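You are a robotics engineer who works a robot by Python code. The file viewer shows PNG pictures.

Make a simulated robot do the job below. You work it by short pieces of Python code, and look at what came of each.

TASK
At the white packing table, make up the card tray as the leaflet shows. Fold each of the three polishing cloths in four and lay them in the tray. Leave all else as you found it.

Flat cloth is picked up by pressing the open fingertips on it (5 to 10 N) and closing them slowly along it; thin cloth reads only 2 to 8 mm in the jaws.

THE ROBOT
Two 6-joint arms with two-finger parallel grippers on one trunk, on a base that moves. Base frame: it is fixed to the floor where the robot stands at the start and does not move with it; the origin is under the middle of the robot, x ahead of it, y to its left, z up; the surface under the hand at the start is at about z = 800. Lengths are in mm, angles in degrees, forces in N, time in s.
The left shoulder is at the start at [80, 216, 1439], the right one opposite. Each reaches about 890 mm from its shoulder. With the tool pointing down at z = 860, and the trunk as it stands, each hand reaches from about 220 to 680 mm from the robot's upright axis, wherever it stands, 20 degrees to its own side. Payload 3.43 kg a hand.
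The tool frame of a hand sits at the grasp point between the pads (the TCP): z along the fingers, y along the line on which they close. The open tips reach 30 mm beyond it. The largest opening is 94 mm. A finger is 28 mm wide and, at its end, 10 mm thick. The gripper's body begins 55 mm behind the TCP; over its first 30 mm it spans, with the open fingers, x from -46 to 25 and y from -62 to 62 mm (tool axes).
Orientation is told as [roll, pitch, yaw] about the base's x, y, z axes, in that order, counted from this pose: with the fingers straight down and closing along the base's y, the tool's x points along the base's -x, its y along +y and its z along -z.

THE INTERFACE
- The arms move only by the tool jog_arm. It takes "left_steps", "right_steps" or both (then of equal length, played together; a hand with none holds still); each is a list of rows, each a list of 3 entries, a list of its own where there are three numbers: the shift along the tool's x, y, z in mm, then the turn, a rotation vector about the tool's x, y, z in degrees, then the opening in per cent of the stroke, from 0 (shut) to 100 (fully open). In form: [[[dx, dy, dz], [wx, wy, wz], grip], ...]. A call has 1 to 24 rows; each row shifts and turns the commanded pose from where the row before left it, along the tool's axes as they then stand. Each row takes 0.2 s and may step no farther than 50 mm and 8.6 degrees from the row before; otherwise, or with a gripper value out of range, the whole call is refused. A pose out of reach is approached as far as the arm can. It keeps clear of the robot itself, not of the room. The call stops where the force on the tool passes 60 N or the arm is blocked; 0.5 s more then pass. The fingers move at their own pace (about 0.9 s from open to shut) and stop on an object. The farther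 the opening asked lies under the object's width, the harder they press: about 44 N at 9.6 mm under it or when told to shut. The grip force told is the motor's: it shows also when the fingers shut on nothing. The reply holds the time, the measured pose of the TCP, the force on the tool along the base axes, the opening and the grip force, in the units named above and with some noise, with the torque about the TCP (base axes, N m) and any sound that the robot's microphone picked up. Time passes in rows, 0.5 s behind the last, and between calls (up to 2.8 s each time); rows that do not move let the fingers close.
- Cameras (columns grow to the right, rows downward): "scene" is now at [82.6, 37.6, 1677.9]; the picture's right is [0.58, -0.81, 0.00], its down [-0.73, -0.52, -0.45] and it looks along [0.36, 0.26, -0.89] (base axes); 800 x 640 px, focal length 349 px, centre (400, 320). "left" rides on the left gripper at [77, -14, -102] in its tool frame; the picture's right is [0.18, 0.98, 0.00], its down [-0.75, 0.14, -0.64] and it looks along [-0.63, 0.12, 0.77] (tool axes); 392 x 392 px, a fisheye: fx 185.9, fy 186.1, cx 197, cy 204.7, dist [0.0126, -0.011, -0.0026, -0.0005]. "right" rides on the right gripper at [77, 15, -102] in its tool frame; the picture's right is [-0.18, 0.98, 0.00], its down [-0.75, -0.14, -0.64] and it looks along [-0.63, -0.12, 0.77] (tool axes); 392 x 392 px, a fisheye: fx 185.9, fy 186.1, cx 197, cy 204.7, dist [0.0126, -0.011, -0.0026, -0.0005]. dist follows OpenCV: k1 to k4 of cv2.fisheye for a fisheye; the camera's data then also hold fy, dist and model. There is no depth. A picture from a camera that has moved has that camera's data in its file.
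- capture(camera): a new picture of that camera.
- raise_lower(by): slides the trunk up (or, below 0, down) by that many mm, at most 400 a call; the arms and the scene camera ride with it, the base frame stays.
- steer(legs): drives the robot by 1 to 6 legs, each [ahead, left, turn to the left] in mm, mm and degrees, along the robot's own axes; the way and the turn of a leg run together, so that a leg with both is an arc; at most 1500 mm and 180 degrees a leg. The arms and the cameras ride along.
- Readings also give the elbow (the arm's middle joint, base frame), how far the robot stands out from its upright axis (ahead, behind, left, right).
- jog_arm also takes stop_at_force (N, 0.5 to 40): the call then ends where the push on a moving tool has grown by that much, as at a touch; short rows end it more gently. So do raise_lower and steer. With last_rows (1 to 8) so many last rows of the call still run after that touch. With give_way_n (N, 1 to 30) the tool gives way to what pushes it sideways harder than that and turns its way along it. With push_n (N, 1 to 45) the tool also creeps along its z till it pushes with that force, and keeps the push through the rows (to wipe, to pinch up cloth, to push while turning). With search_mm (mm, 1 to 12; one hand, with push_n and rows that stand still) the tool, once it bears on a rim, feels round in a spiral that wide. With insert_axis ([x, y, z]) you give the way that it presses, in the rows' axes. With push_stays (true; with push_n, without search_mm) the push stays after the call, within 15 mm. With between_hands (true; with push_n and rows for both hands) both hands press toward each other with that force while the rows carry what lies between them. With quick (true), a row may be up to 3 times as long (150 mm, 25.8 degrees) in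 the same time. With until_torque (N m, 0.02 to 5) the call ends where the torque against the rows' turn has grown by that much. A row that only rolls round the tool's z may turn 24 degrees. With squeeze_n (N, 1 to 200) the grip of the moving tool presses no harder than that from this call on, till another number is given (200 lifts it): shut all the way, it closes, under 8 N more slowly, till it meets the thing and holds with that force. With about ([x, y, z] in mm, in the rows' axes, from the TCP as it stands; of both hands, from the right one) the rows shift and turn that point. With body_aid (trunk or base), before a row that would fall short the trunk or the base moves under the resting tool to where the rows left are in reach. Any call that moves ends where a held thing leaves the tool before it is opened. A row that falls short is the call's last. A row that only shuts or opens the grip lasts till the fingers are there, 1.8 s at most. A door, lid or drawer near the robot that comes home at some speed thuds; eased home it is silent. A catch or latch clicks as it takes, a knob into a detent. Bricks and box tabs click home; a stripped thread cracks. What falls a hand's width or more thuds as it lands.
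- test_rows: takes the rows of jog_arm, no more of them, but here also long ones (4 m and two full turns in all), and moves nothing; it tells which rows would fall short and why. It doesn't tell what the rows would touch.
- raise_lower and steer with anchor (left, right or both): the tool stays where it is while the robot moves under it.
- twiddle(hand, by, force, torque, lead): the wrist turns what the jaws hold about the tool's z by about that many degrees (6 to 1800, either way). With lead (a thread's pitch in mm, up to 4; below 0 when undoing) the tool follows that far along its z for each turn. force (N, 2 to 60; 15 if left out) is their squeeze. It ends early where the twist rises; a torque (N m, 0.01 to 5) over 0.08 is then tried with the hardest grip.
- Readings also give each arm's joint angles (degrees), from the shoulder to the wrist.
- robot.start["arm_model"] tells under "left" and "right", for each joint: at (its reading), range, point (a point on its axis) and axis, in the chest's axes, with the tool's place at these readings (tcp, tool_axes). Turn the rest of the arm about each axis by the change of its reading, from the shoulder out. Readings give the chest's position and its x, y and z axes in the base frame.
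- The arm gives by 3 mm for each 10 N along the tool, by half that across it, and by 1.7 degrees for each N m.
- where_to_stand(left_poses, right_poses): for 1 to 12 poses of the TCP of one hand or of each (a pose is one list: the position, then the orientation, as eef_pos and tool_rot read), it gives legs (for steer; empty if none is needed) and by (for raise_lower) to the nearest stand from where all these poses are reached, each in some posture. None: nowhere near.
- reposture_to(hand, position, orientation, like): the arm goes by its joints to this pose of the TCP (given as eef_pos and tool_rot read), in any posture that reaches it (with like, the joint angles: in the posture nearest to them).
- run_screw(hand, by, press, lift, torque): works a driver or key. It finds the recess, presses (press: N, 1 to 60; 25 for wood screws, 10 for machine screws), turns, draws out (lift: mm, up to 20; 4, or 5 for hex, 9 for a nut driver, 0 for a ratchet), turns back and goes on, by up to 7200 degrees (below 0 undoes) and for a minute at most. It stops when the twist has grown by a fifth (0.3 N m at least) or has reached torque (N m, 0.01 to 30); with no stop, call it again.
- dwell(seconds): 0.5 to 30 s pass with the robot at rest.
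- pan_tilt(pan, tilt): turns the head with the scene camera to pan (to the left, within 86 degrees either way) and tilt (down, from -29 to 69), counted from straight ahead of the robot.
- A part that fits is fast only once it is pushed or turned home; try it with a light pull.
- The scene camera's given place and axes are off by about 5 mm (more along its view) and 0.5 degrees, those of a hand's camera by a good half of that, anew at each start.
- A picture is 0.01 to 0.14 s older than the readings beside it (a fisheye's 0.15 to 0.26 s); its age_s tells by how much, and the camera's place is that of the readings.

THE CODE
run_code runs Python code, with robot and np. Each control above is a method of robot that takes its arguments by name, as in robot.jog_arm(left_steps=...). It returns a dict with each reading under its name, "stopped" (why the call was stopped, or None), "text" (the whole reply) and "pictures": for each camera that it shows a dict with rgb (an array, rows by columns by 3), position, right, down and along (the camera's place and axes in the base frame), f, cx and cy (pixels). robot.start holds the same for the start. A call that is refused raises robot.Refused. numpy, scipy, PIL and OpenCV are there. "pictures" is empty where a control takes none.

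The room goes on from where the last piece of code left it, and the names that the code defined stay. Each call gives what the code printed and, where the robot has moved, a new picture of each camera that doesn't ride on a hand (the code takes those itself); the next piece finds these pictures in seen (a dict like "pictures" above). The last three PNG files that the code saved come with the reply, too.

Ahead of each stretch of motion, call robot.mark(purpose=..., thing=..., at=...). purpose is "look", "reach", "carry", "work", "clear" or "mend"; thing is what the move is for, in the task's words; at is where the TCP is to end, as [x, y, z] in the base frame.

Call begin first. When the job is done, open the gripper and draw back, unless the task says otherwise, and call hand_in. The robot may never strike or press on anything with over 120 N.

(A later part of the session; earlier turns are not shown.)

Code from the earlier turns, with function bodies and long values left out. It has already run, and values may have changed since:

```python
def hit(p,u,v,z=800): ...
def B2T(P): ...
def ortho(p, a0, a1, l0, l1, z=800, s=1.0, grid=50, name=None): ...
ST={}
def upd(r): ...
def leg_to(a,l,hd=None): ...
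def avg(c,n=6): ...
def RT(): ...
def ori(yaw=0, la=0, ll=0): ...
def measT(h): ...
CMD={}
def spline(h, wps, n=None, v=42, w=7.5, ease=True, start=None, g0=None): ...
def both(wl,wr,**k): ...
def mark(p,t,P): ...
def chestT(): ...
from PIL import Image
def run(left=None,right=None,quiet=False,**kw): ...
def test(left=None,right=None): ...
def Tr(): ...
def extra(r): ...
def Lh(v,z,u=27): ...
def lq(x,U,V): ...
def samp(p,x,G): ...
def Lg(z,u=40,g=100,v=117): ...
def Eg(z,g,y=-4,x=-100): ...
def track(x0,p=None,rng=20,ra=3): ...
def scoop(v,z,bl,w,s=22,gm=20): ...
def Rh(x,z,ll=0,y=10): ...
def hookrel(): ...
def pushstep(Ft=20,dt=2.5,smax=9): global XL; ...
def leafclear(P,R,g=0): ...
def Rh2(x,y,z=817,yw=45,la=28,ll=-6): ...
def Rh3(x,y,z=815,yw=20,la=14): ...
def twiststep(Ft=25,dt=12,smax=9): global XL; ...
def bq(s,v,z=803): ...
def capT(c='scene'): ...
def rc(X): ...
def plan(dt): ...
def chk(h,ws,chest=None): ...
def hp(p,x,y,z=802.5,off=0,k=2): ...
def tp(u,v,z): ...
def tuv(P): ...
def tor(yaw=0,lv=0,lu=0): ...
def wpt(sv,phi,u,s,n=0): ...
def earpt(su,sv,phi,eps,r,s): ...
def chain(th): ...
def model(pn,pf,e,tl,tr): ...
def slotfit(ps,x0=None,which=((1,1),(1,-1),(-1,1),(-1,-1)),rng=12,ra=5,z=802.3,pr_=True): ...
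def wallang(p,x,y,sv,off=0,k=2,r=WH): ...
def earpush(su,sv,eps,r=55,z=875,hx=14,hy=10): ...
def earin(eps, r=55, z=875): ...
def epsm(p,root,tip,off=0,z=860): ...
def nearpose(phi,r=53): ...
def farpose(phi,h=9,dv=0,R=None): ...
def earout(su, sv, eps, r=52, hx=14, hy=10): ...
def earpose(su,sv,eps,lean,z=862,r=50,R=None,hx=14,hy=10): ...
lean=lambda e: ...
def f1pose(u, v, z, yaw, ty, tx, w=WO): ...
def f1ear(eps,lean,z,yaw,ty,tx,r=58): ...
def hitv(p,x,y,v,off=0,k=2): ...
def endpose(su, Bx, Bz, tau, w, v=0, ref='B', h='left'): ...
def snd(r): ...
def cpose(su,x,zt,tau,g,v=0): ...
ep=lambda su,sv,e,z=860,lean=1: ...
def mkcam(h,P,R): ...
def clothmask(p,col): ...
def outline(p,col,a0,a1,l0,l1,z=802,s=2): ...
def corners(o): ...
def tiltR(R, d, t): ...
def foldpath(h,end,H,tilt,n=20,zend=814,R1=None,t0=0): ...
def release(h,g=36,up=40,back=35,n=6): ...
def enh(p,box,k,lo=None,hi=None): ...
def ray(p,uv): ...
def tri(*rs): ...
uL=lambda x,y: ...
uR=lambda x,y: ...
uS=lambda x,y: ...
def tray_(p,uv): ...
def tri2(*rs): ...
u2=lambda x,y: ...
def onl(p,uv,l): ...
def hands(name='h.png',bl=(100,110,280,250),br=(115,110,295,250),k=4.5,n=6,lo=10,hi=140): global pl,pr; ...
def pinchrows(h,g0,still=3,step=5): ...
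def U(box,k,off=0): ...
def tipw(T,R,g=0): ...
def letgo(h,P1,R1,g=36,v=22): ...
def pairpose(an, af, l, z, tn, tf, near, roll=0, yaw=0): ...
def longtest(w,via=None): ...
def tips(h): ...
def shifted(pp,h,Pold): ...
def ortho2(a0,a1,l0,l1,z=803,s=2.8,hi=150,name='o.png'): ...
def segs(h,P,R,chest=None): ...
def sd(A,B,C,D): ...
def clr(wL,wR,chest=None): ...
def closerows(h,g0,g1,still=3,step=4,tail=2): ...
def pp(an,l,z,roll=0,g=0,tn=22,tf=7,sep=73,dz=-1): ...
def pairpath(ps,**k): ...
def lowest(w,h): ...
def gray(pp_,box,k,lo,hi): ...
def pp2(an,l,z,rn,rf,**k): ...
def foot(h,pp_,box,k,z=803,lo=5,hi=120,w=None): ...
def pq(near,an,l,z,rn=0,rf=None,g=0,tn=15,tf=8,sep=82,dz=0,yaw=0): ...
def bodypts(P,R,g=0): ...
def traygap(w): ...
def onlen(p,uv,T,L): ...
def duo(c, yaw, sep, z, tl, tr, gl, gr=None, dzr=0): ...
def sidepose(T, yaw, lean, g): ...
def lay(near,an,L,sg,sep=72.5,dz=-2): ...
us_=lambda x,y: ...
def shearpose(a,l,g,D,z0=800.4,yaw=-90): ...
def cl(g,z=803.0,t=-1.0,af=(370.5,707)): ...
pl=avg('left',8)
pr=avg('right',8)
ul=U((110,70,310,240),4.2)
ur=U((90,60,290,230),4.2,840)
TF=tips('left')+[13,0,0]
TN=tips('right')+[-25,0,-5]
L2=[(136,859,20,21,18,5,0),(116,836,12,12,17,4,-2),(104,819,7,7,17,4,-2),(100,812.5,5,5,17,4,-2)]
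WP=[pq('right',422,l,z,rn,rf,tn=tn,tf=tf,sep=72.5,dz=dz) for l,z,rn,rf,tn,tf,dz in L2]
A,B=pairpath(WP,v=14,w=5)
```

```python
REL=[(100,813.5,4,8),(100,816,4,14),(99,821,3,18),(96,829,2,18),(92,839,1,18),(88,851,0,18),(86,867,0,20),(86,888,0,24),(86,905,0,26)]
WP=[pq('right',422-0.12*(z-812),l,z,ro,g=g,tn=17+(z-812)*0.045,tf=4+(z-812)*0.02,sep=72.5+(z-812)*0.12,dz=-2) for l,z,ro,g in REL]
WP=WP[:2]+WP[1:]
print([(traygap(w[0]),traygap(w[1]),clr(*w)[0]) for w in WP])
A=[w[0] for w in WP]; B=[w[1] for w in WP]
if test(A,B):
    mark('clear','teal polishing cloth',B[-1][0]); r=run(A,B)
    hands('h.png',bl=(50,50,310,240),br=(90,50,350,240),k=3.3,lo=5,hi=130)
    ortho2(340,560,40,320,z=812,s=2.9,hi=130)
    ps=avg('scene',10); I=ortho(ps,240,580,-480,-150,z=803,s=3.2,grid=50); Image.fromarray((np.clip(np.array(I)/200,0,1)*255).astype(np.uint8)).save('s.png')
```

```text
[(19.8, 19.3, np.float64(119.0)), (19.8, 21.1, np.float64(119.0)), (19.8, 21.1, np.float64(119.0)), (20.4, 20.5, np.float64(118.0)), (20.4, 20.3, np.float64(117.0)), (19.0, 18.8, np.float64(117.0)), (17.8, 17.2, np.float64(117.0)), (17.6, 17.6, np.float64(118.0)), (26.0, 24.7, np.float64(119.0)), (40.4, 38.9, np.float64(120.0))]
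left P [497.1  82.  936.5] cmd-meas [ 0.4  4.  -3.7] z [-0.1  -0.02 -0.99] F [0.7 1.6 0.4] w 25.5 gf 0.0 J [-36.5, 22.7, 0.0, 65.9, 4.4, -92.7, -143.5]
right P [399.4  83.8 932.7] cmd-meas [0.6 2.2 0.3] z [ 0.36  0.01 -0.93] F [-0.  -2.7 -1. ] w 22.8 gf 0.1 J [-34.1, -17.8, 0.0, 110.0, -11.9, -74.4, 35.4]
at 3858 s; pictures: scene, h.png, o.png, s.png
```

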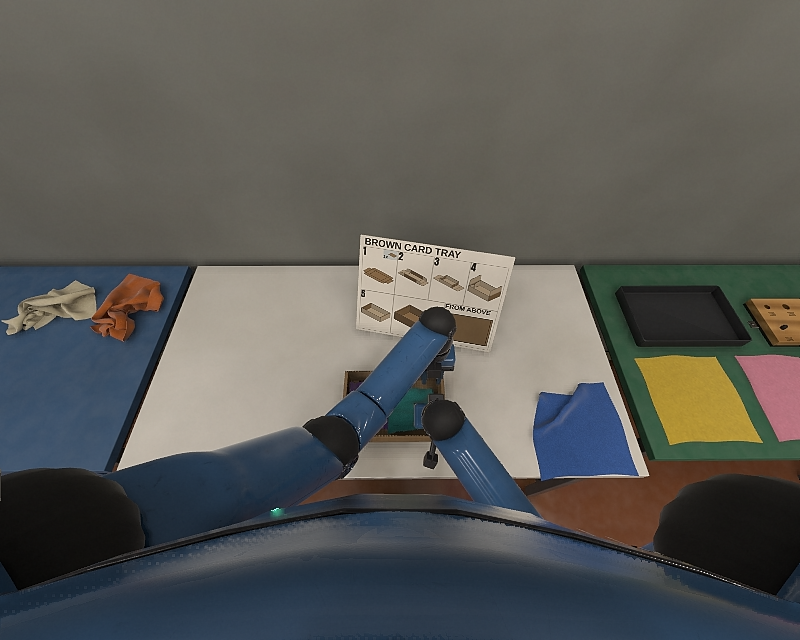

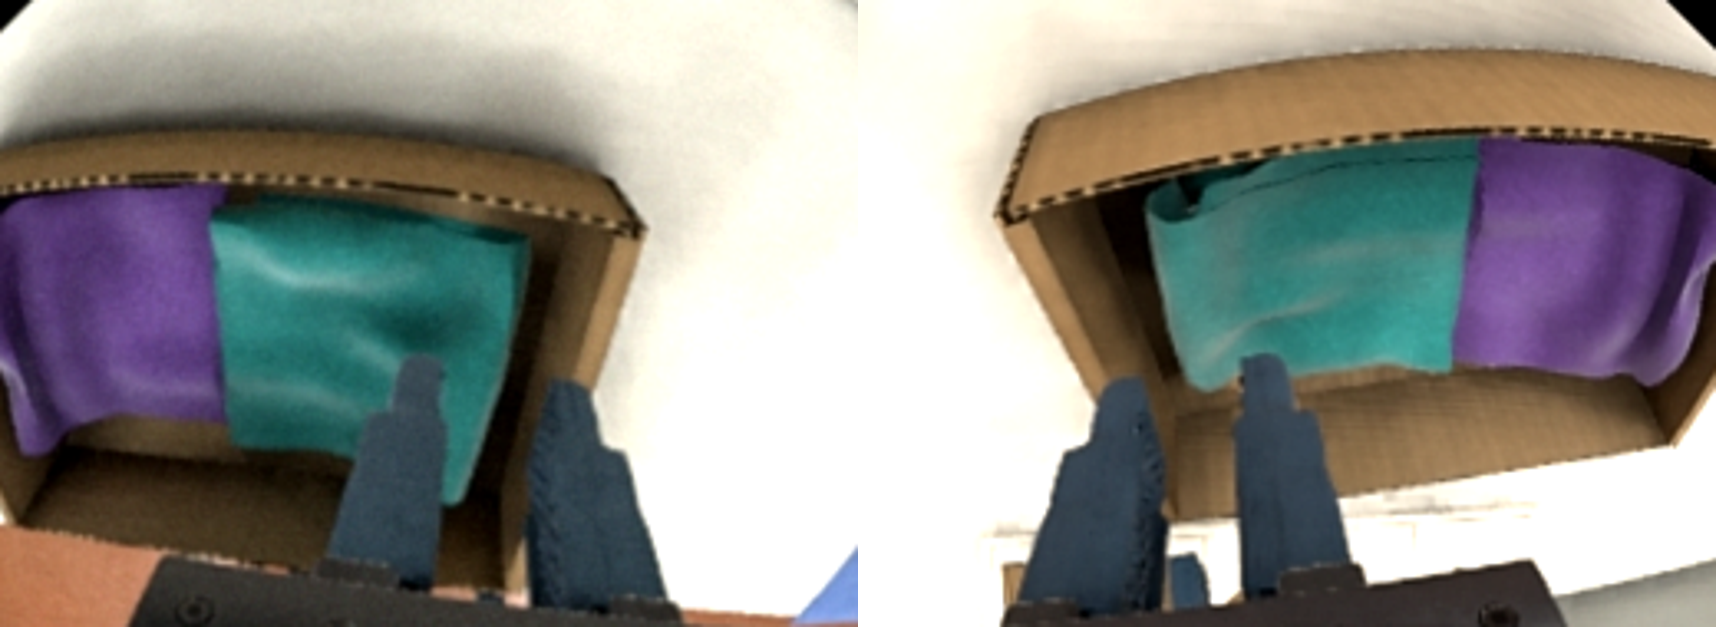

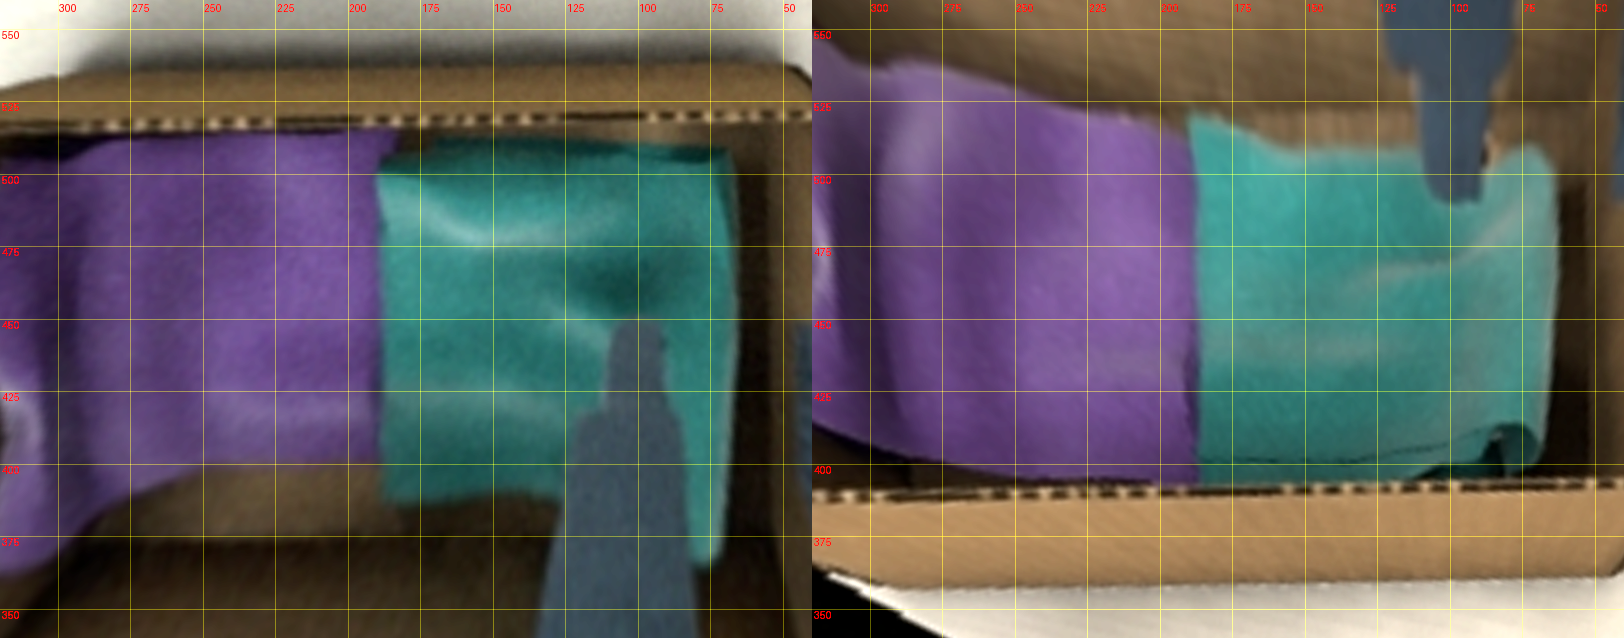

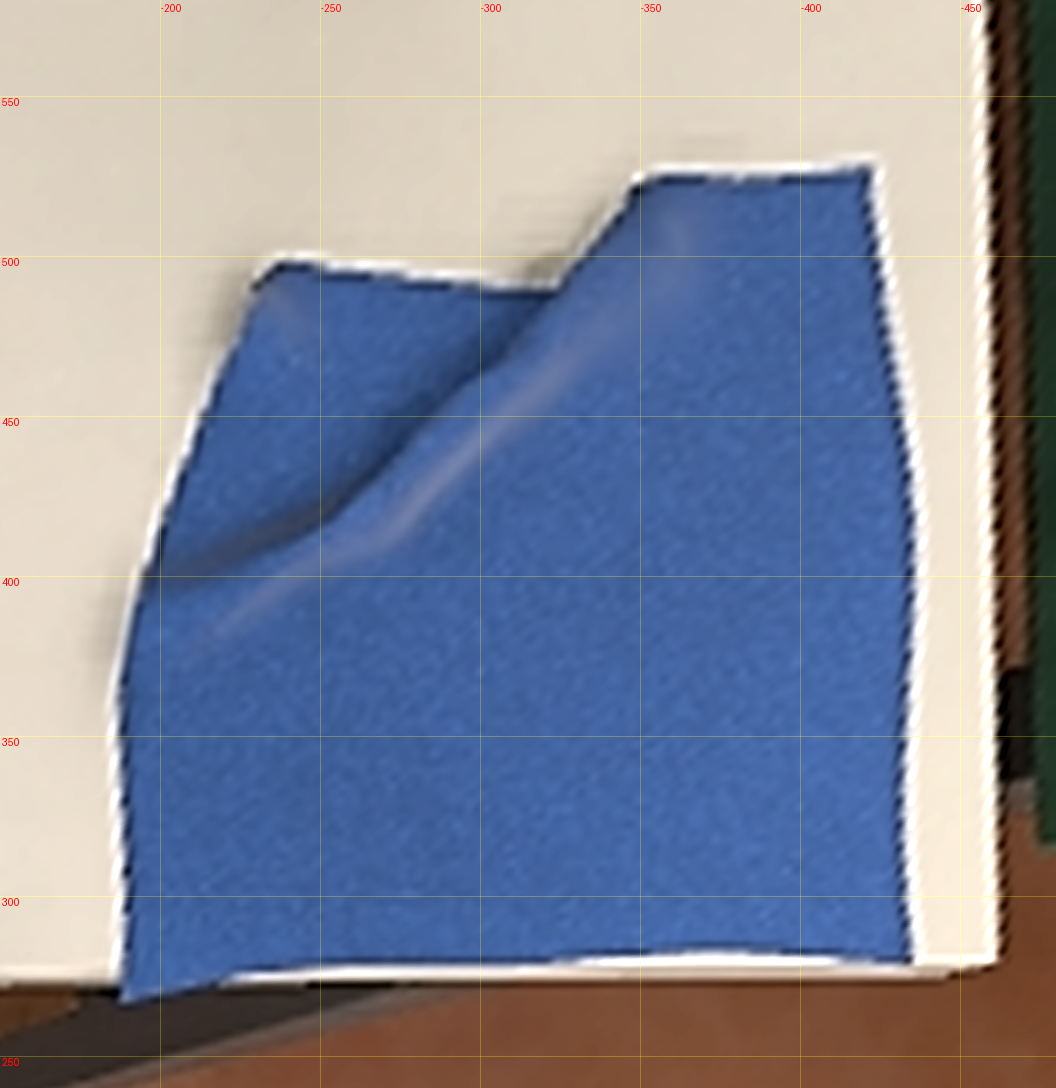

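```python
mark('reach','blue polishing cloth',[405,-412,880])
r=upd(robot.steer(legs=[leg_to(44,-195)])); print(r['stopped'],extra(r))
for h in('left','right'): CMD[h]=measT(h)
print(chestT()[0],tips('left'),tips('right'))
wl=[tipw([490,-258,890],ori(-158,-3),26),tipw([486,-246,858],ori(-135,0),26)]
wr=[tipw([400,-335,895],ori(40,12),32),tipw([402,-395,868],ori(80,2),38),tipw([403,-410,852],ori(90,0),38)]
A,B=both(wl,wr,v=30,w=8); print(len(A),[clr(x,y)[[0,1,2,8]] for x,y in list(zip(A,B))[::3]])
if not r['stopped'] and test(A,B):
    r=run(A,B)
    pl=avg('left',10); pr=avg('right',10)
    A=foot('left',pl,(70,70,330,260),3.2,hi=170); B=foot('right',pr,(70,60,330,250),3.2,hi=170)
    I=Image.new('RGB',(A.width*2,A.height)); I.paste(A,(0,0)); I.paste(B,(A.width,0)); I.save('h.png')
    ortho2(250,560,-470,-160,z=802,s=2.7,hi=190)
```

```text
None []
[  45.10855814 -195.68101079 1505.3       ] [ 495.72478407 -272.14642802  906.26346043] [ 412.0683153  -270.45764803  904.54994431]
13 [array([127., 188., 127.,   0.]), array([145., 176., 145.,   0.]), array([160., 170., 160.,   0.]), array([172., 173., 172.,   0.]), array([184., 184., 184.,   0.])]
left P [ 486.  -245.2  888.1] cmd-meas [-0.  -0.8 -0.1] z [ 0. -0. -1.] F [1.9 1.2 1.3] w 25.5 gf 0.1 J [-36.9, 16.6, 0.0, 66.4, -0.1, -82.8, -98.6]
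right P [ 402.9 -409.   882.4] cmd-meas [ 0.1 -1.  -0.4] z [-0.  0. -1.] F [ 0.8 -1.1 -0.8] w 36.0 gf 0.0 J [0.6, -11.8, 0.0, 98.5, 0.1, -86.7, -90.3]
at 3864 s; pictures: scene, h.png, o.png
```

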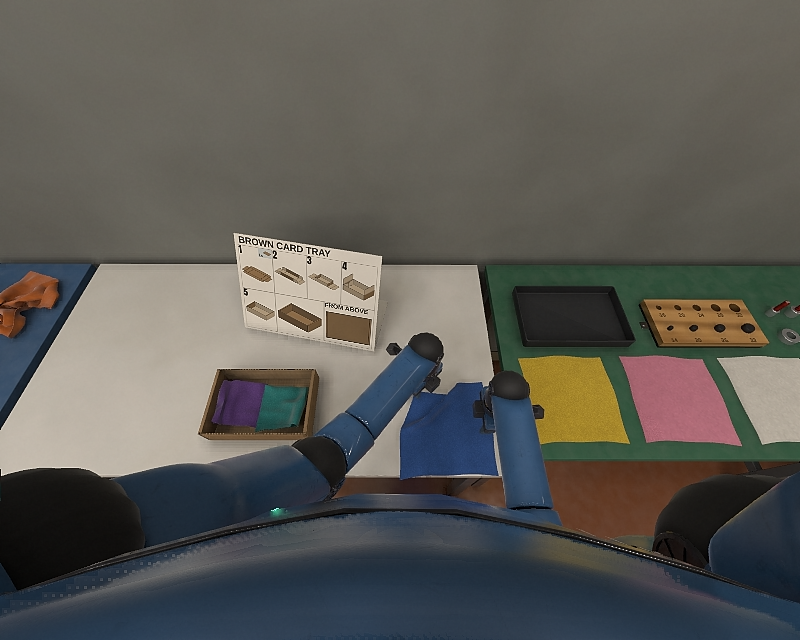

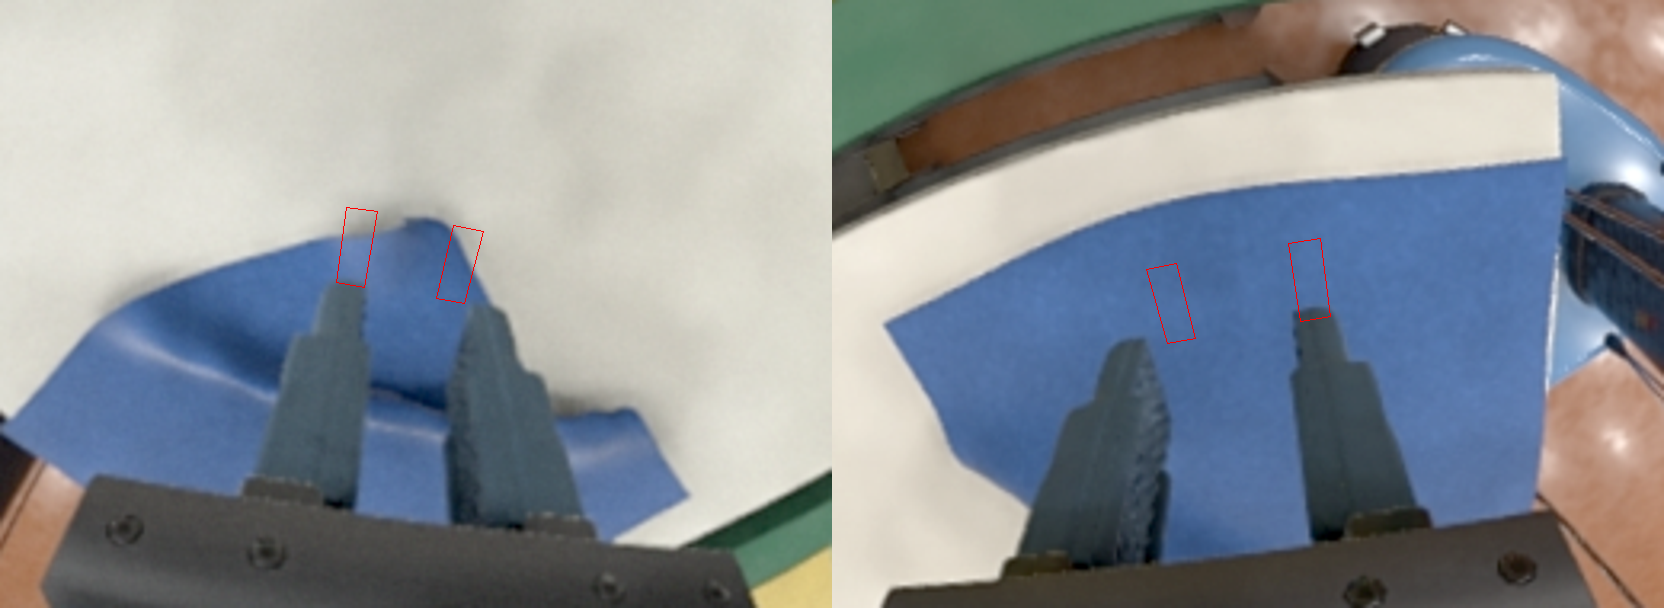

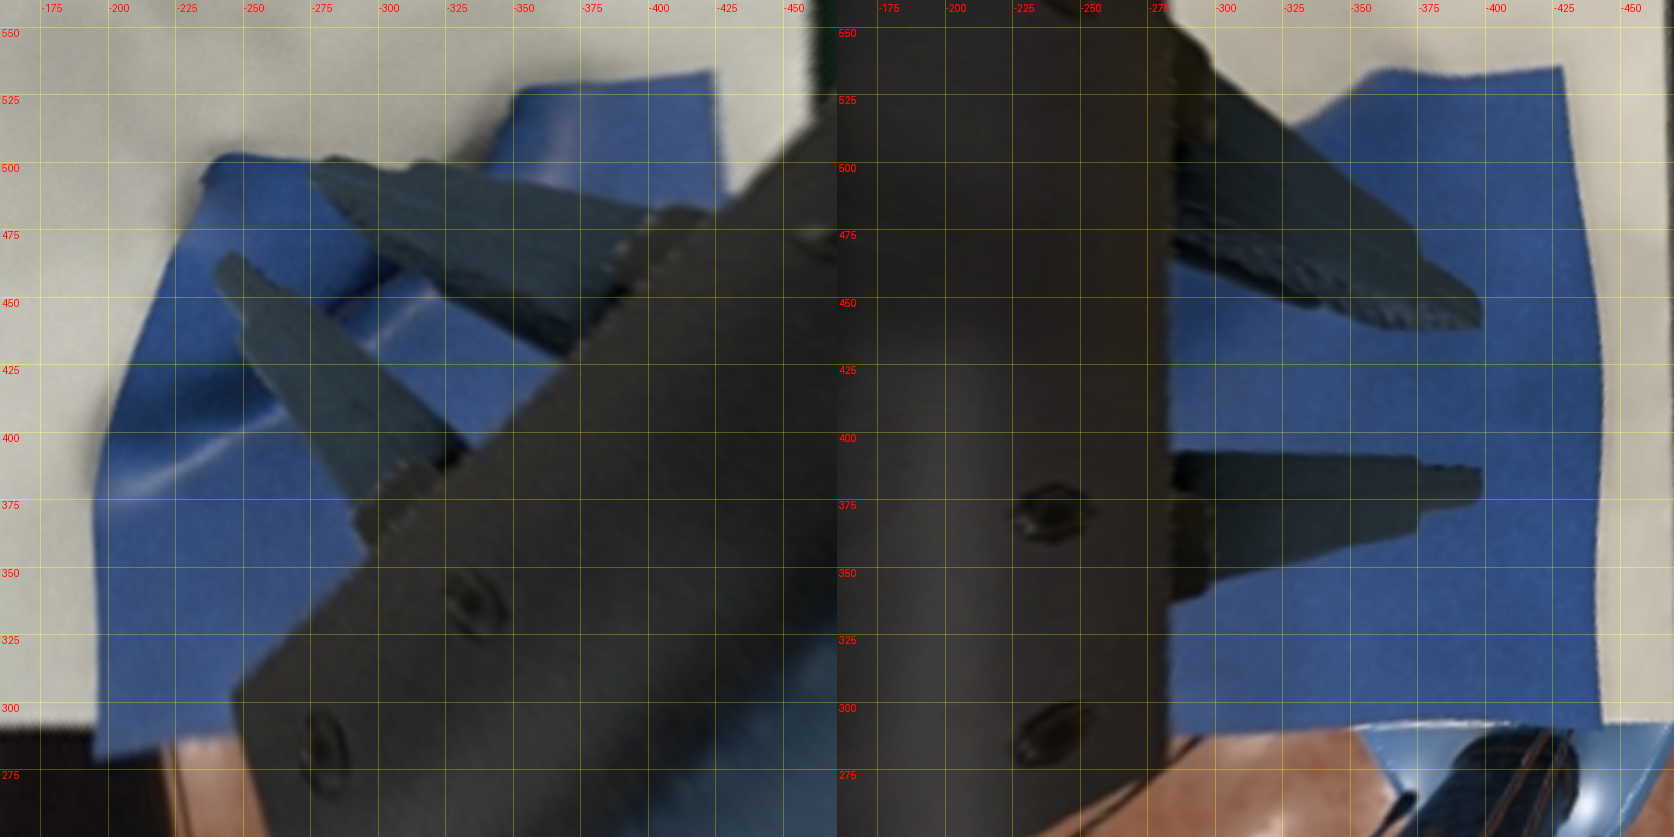

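```python
pl=avg('left',16); gray(pl,(150,120,240,180),14,10,170).save('h.png')
ps=avg('scene',12); I=ortho(ps,250,570,-470,-150,z=802,s=3.2,grid=25); Image.fromarray((np.clip(np.array(I)/200,0,1)*255).astype(np.uint8)).save('s.png')
```

```text
at 3864 s; pictures: h.png, s.png
```

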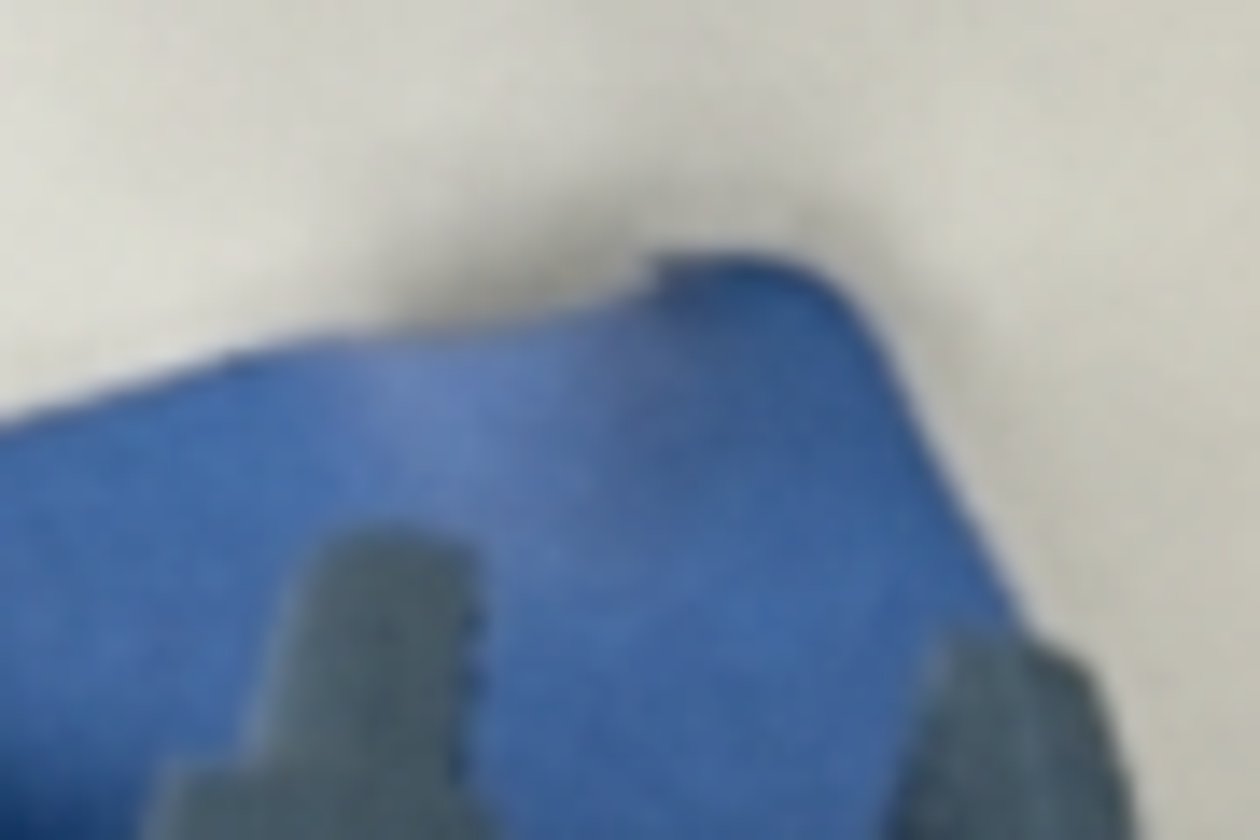

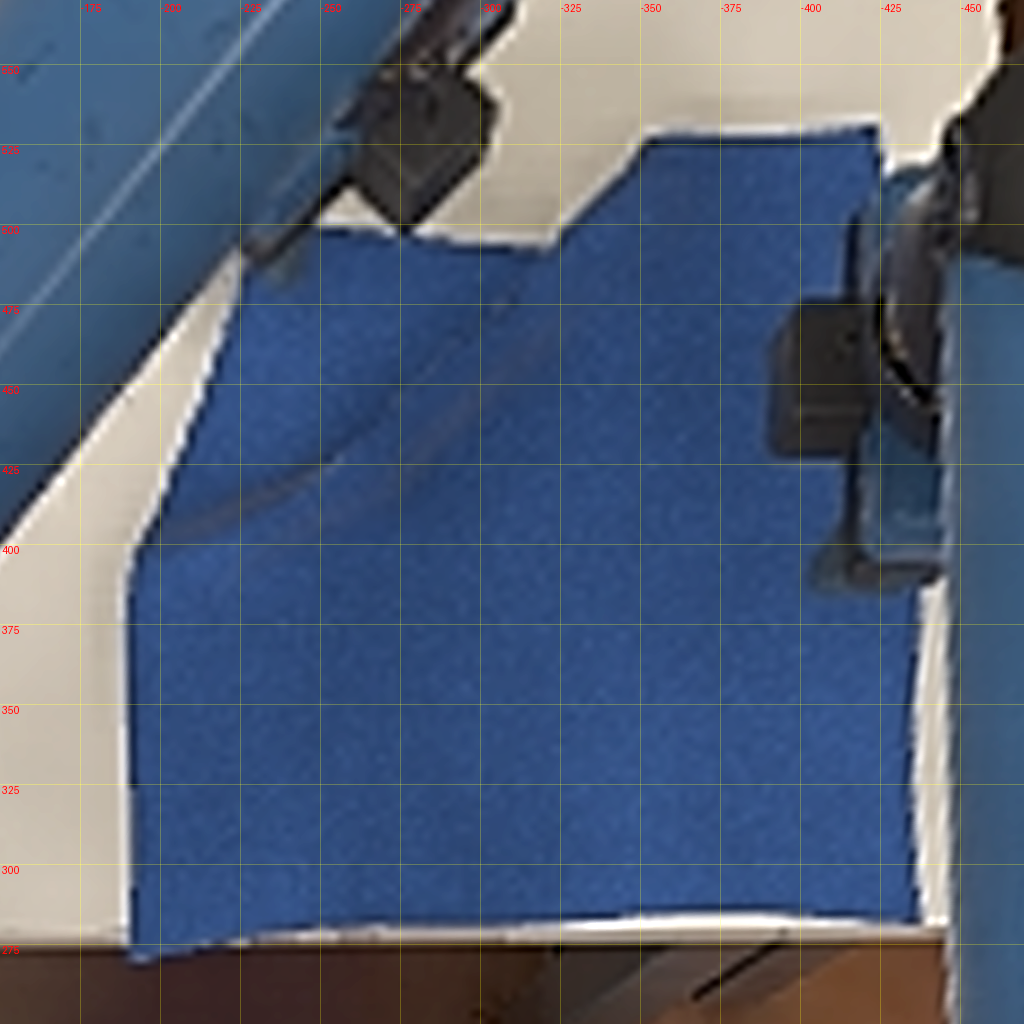

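```python
Lp=tipw([465,-256,802.5],ori(-135),12); Rp=tipw([412,-421.5,800.5],ori(93.5),38)
A,B=both([(Lp[0]+[2,2,16],Lp[1],12),Lp],[(Rp[0]+[0,0,16],Rp[1],38),Rp],v=16)
A+=[Lp]*2; B+=[Rp]*2
if test(A,B):
    mark('reach','blue polishing cloth',Lp[0]); r=run(A,B)
    print(RT().T@np.array(ST['left_mean force']),RT().T@np.array(ST['right_mean force']))
    pl=avg('left',8); gray(pl,(110,100,290,220),7,10,170).save('h.png')
```

```text
left P [ 464.6 -254.9  832.6] cmd-meas [ 0.4 -1.1 -0.1] z [ 0. -0. -1.] F [1.2 1.1 1.7] w 11.5 gf 0.0 J [-39.5, 18.4, 0.0, 53.1, -0.1, -71.3, -95.9]
right P [ 411.7 -420.2  831.8] cmd-meas [ 0.3 -1.3 -1.3] z [ 0. -0. -1.] F [ 0.7 -1.4  2.4] w 36.0 gf 0.1 J [2.6, -8.4, 0.0, 85.9, -0.1, -77.5, -95.9]
[1.19606421 1.20595622 1.54      ] [ 0.376545   -1.05830707  2.38      ]
at 3865 s; pictures: scene, h.png
```

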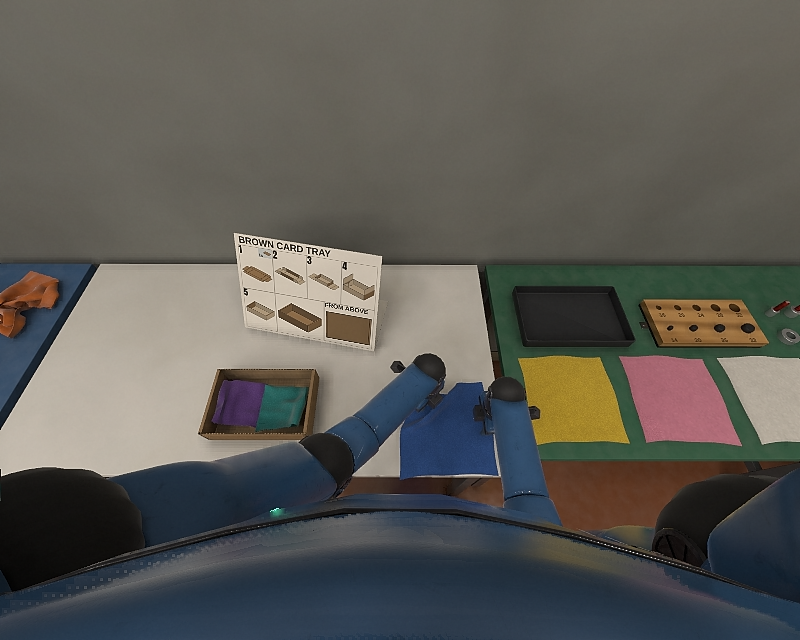

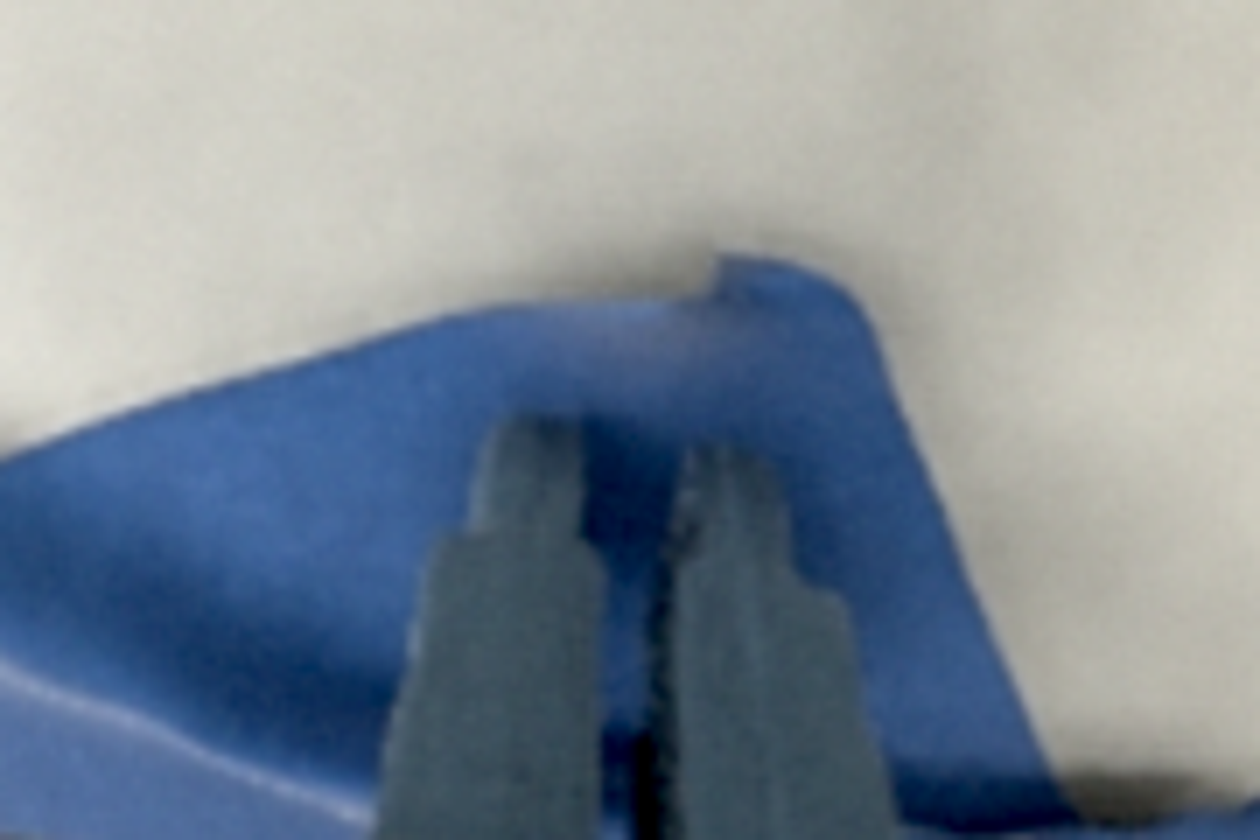

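```python
Rp=tipw([412,-421.5,798.5],ori(93.5),38)
L0=tipw([465,-256,800.6],ori(-135),12)
A=[L0]*2+spline('left',[tipw([473,-236,800.6],ori(-129),12),tipw([481,-215,800.6],ori(-123),12)],v=9,start=L0[:2]); A+=[A[-1]]*2
B=[Rp]*len(A)
if test(A,B):
    mark('work','blue polishing cloth',A[-1][0]); r=run(A,B)
    pl=avg('left',8); pr=avg('right',8); gray(pl,(70,90,330,240),5,10,170).save('h.png')
    ortho2(250,560,-470,-160,z=802,s=2.7,hi=190)
    ps=avg('scene',12); I=ortho(ps,250,570,-470,-150,z=802,s=3.2,grid=25); Image.fromarray((np.clip(np.array(I)/200,0,1)*255).astype(np.uint8)).save('s.png')
```

```text
left P [ 480.9 -214.   831.8] cmd-meas [ 0.1 -1.  -1.2] z [ 0. -0. -1.] F [ 0.9 -0.6  3.1] w 11.5 gf 0.1 J [-33.8, 16.2, 0.0, 56.2, 0.2, -72.2, -89.8]
right P [ 411.7 -420.2  831.6] cmd-meas [ 0.3 -1.3 -3.1] z [ 0. -0. -1.] F [-0.1 -0.8  5.4] w 36.0 gf 0.2 J [2.6, -8.4, 0.0, 85.8, -0.2, -77.4, -95.8]
at 3868 s; pictures: scene, h.png, o.png, s.png
```

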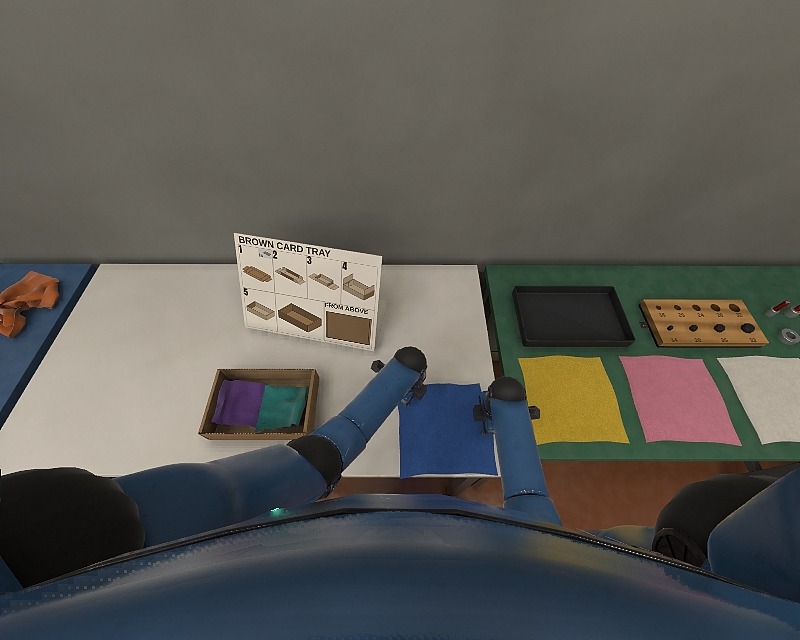

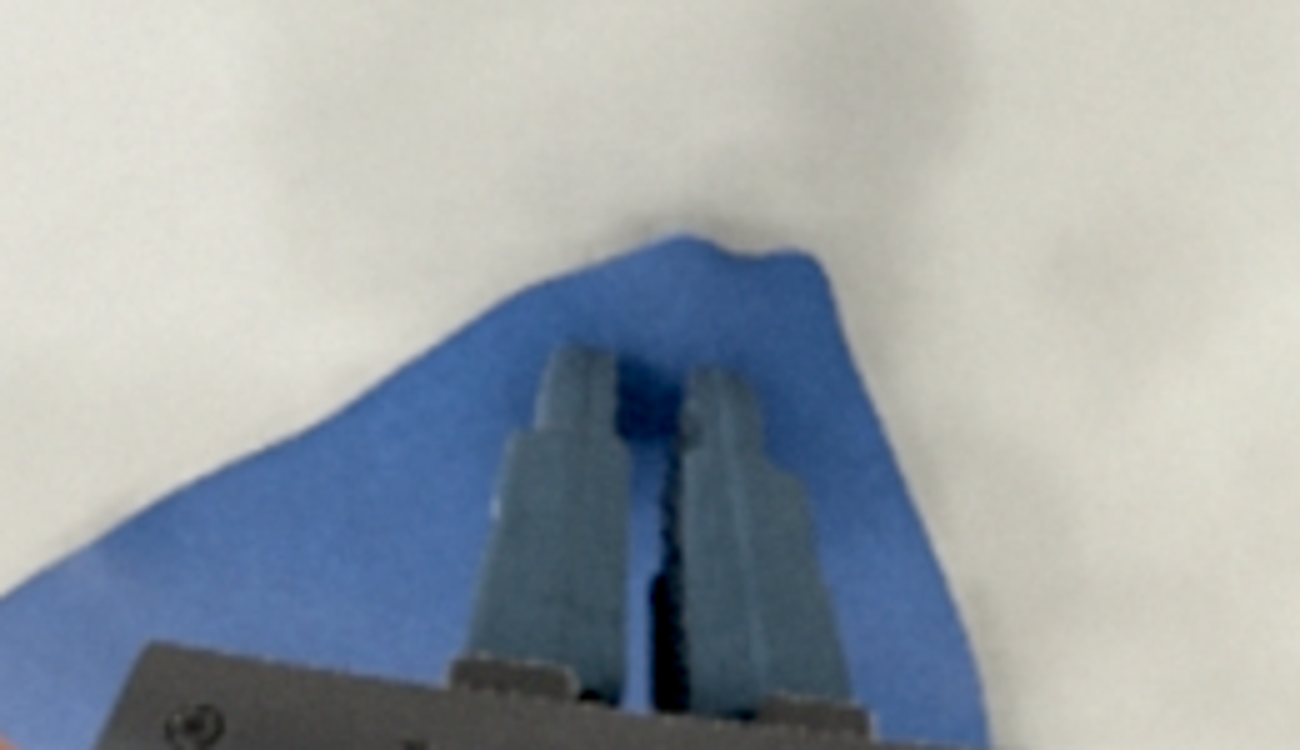

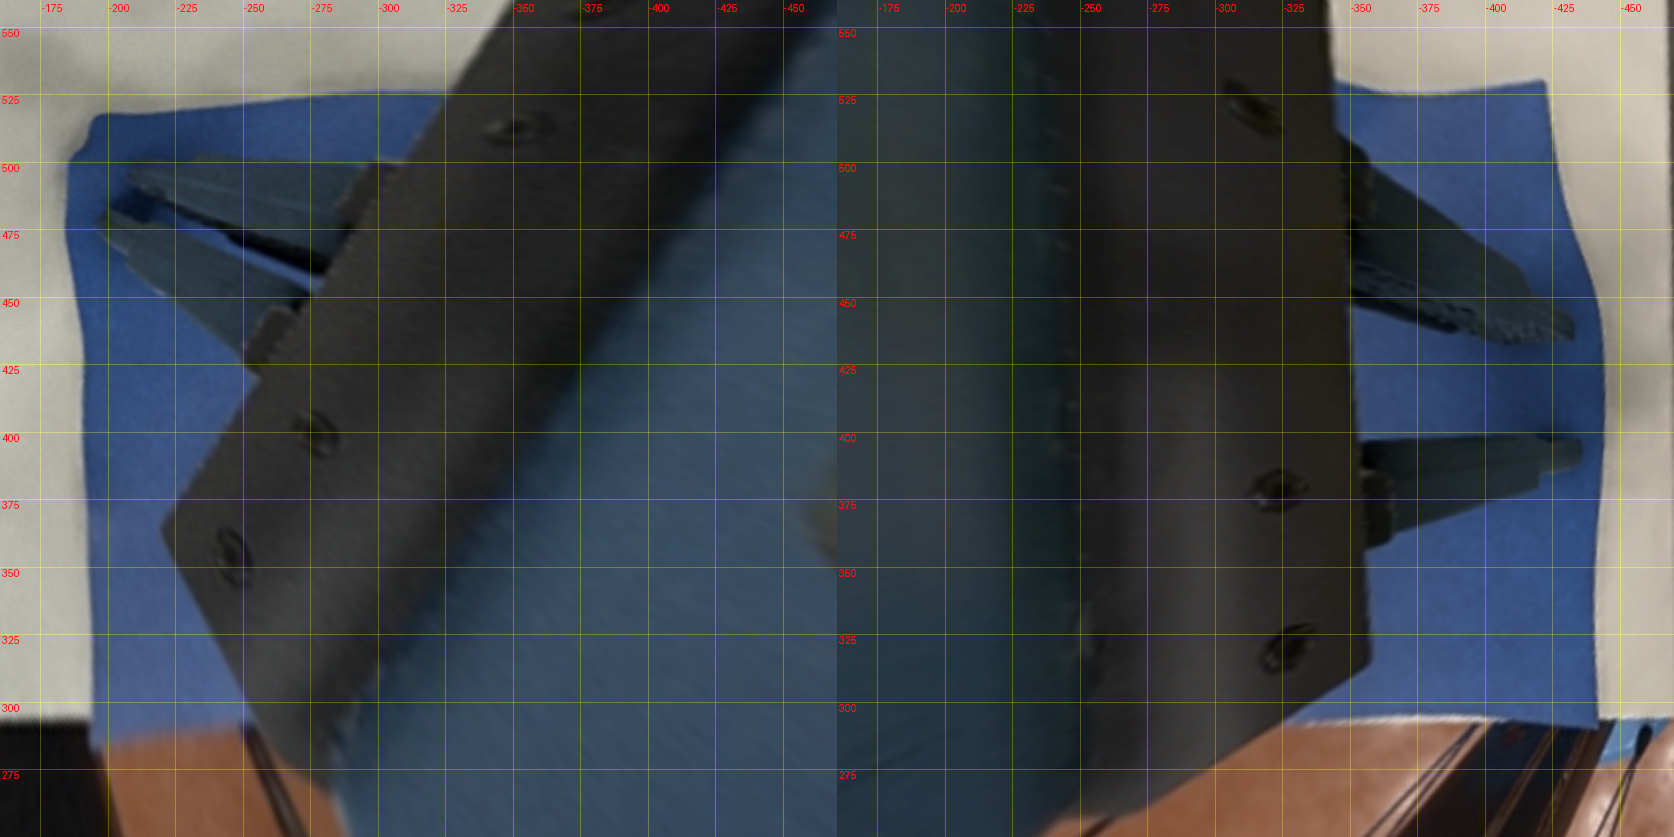

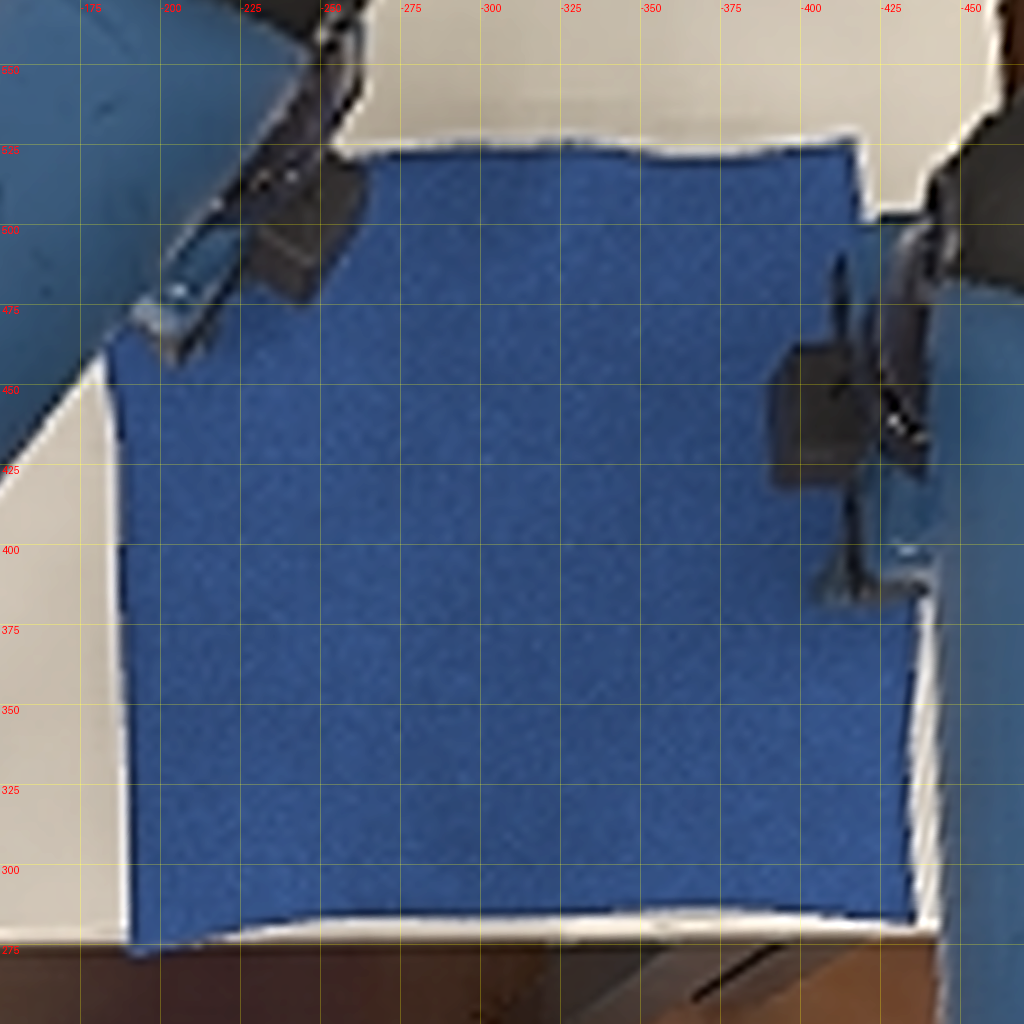

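```python
wl=[tipw([480,-215,812],ori(-122),16),tipw([445,-211,838],ori(-104),30),tipw([402,-209,834],ori(-88),38)]
wr=[tipw([411,-421.5,808],ori(93.5),38),tipw([406,-421,822],ori(93),38)]
A,B=both(wl,wr,v=20,w=8)
if test(A,B):
    mark('reach','blue polishing cloth',[395,-209,832]); r=run(A,B)
    pl=avg('left',12); pr=avg('right',8)
    A=foot('left',pl,(60,90,360,250),2.8,hi=170); B=foot('right',pr,(40,90,340,250),2.8,hi=170)
    I=Image.new('RGB',(A.width*2,A.height)); I.paste(A,(0,0)); I.paste(B,(A.width,0)); I.save('h.png')
    ortho2(250,560,-470,-160,z=802,s=2.7,hi=190)
    ps=avg('scene',12); I=ortho(ps,250,570,-470,-150,z=802,s=3.2,grid=25); Image.fromarray((np.clip(np.array(I)/200,0,1)*255).astype(np.uint8)).save('s.png')
```

```text
left P [ 401.2 -207.9  864.5] cmd-meas [ 0.8 -1.1 -0.5] z [ 0.01 -0.   -1.  ] F [0.7 1.  0.4] w 35.3 gf 0.1 J [-40.1, 1.9, 0.0, 81.2, -0.1, -82.8, -48.3]
right P [ 405.6 -419.8  852.2] cmd-meas [ 0.4 -1.2 -0.2] z [ 0. -0. -1.] F [ 1.7 -1.5 -1.6] w 36.0 gf 0.0 J [2.6, -10.4, 0.0, 91.6, -0.1, -81.1, -95.4]
at 3870 s; pictures: scene, h.png, o.png, s.png
```

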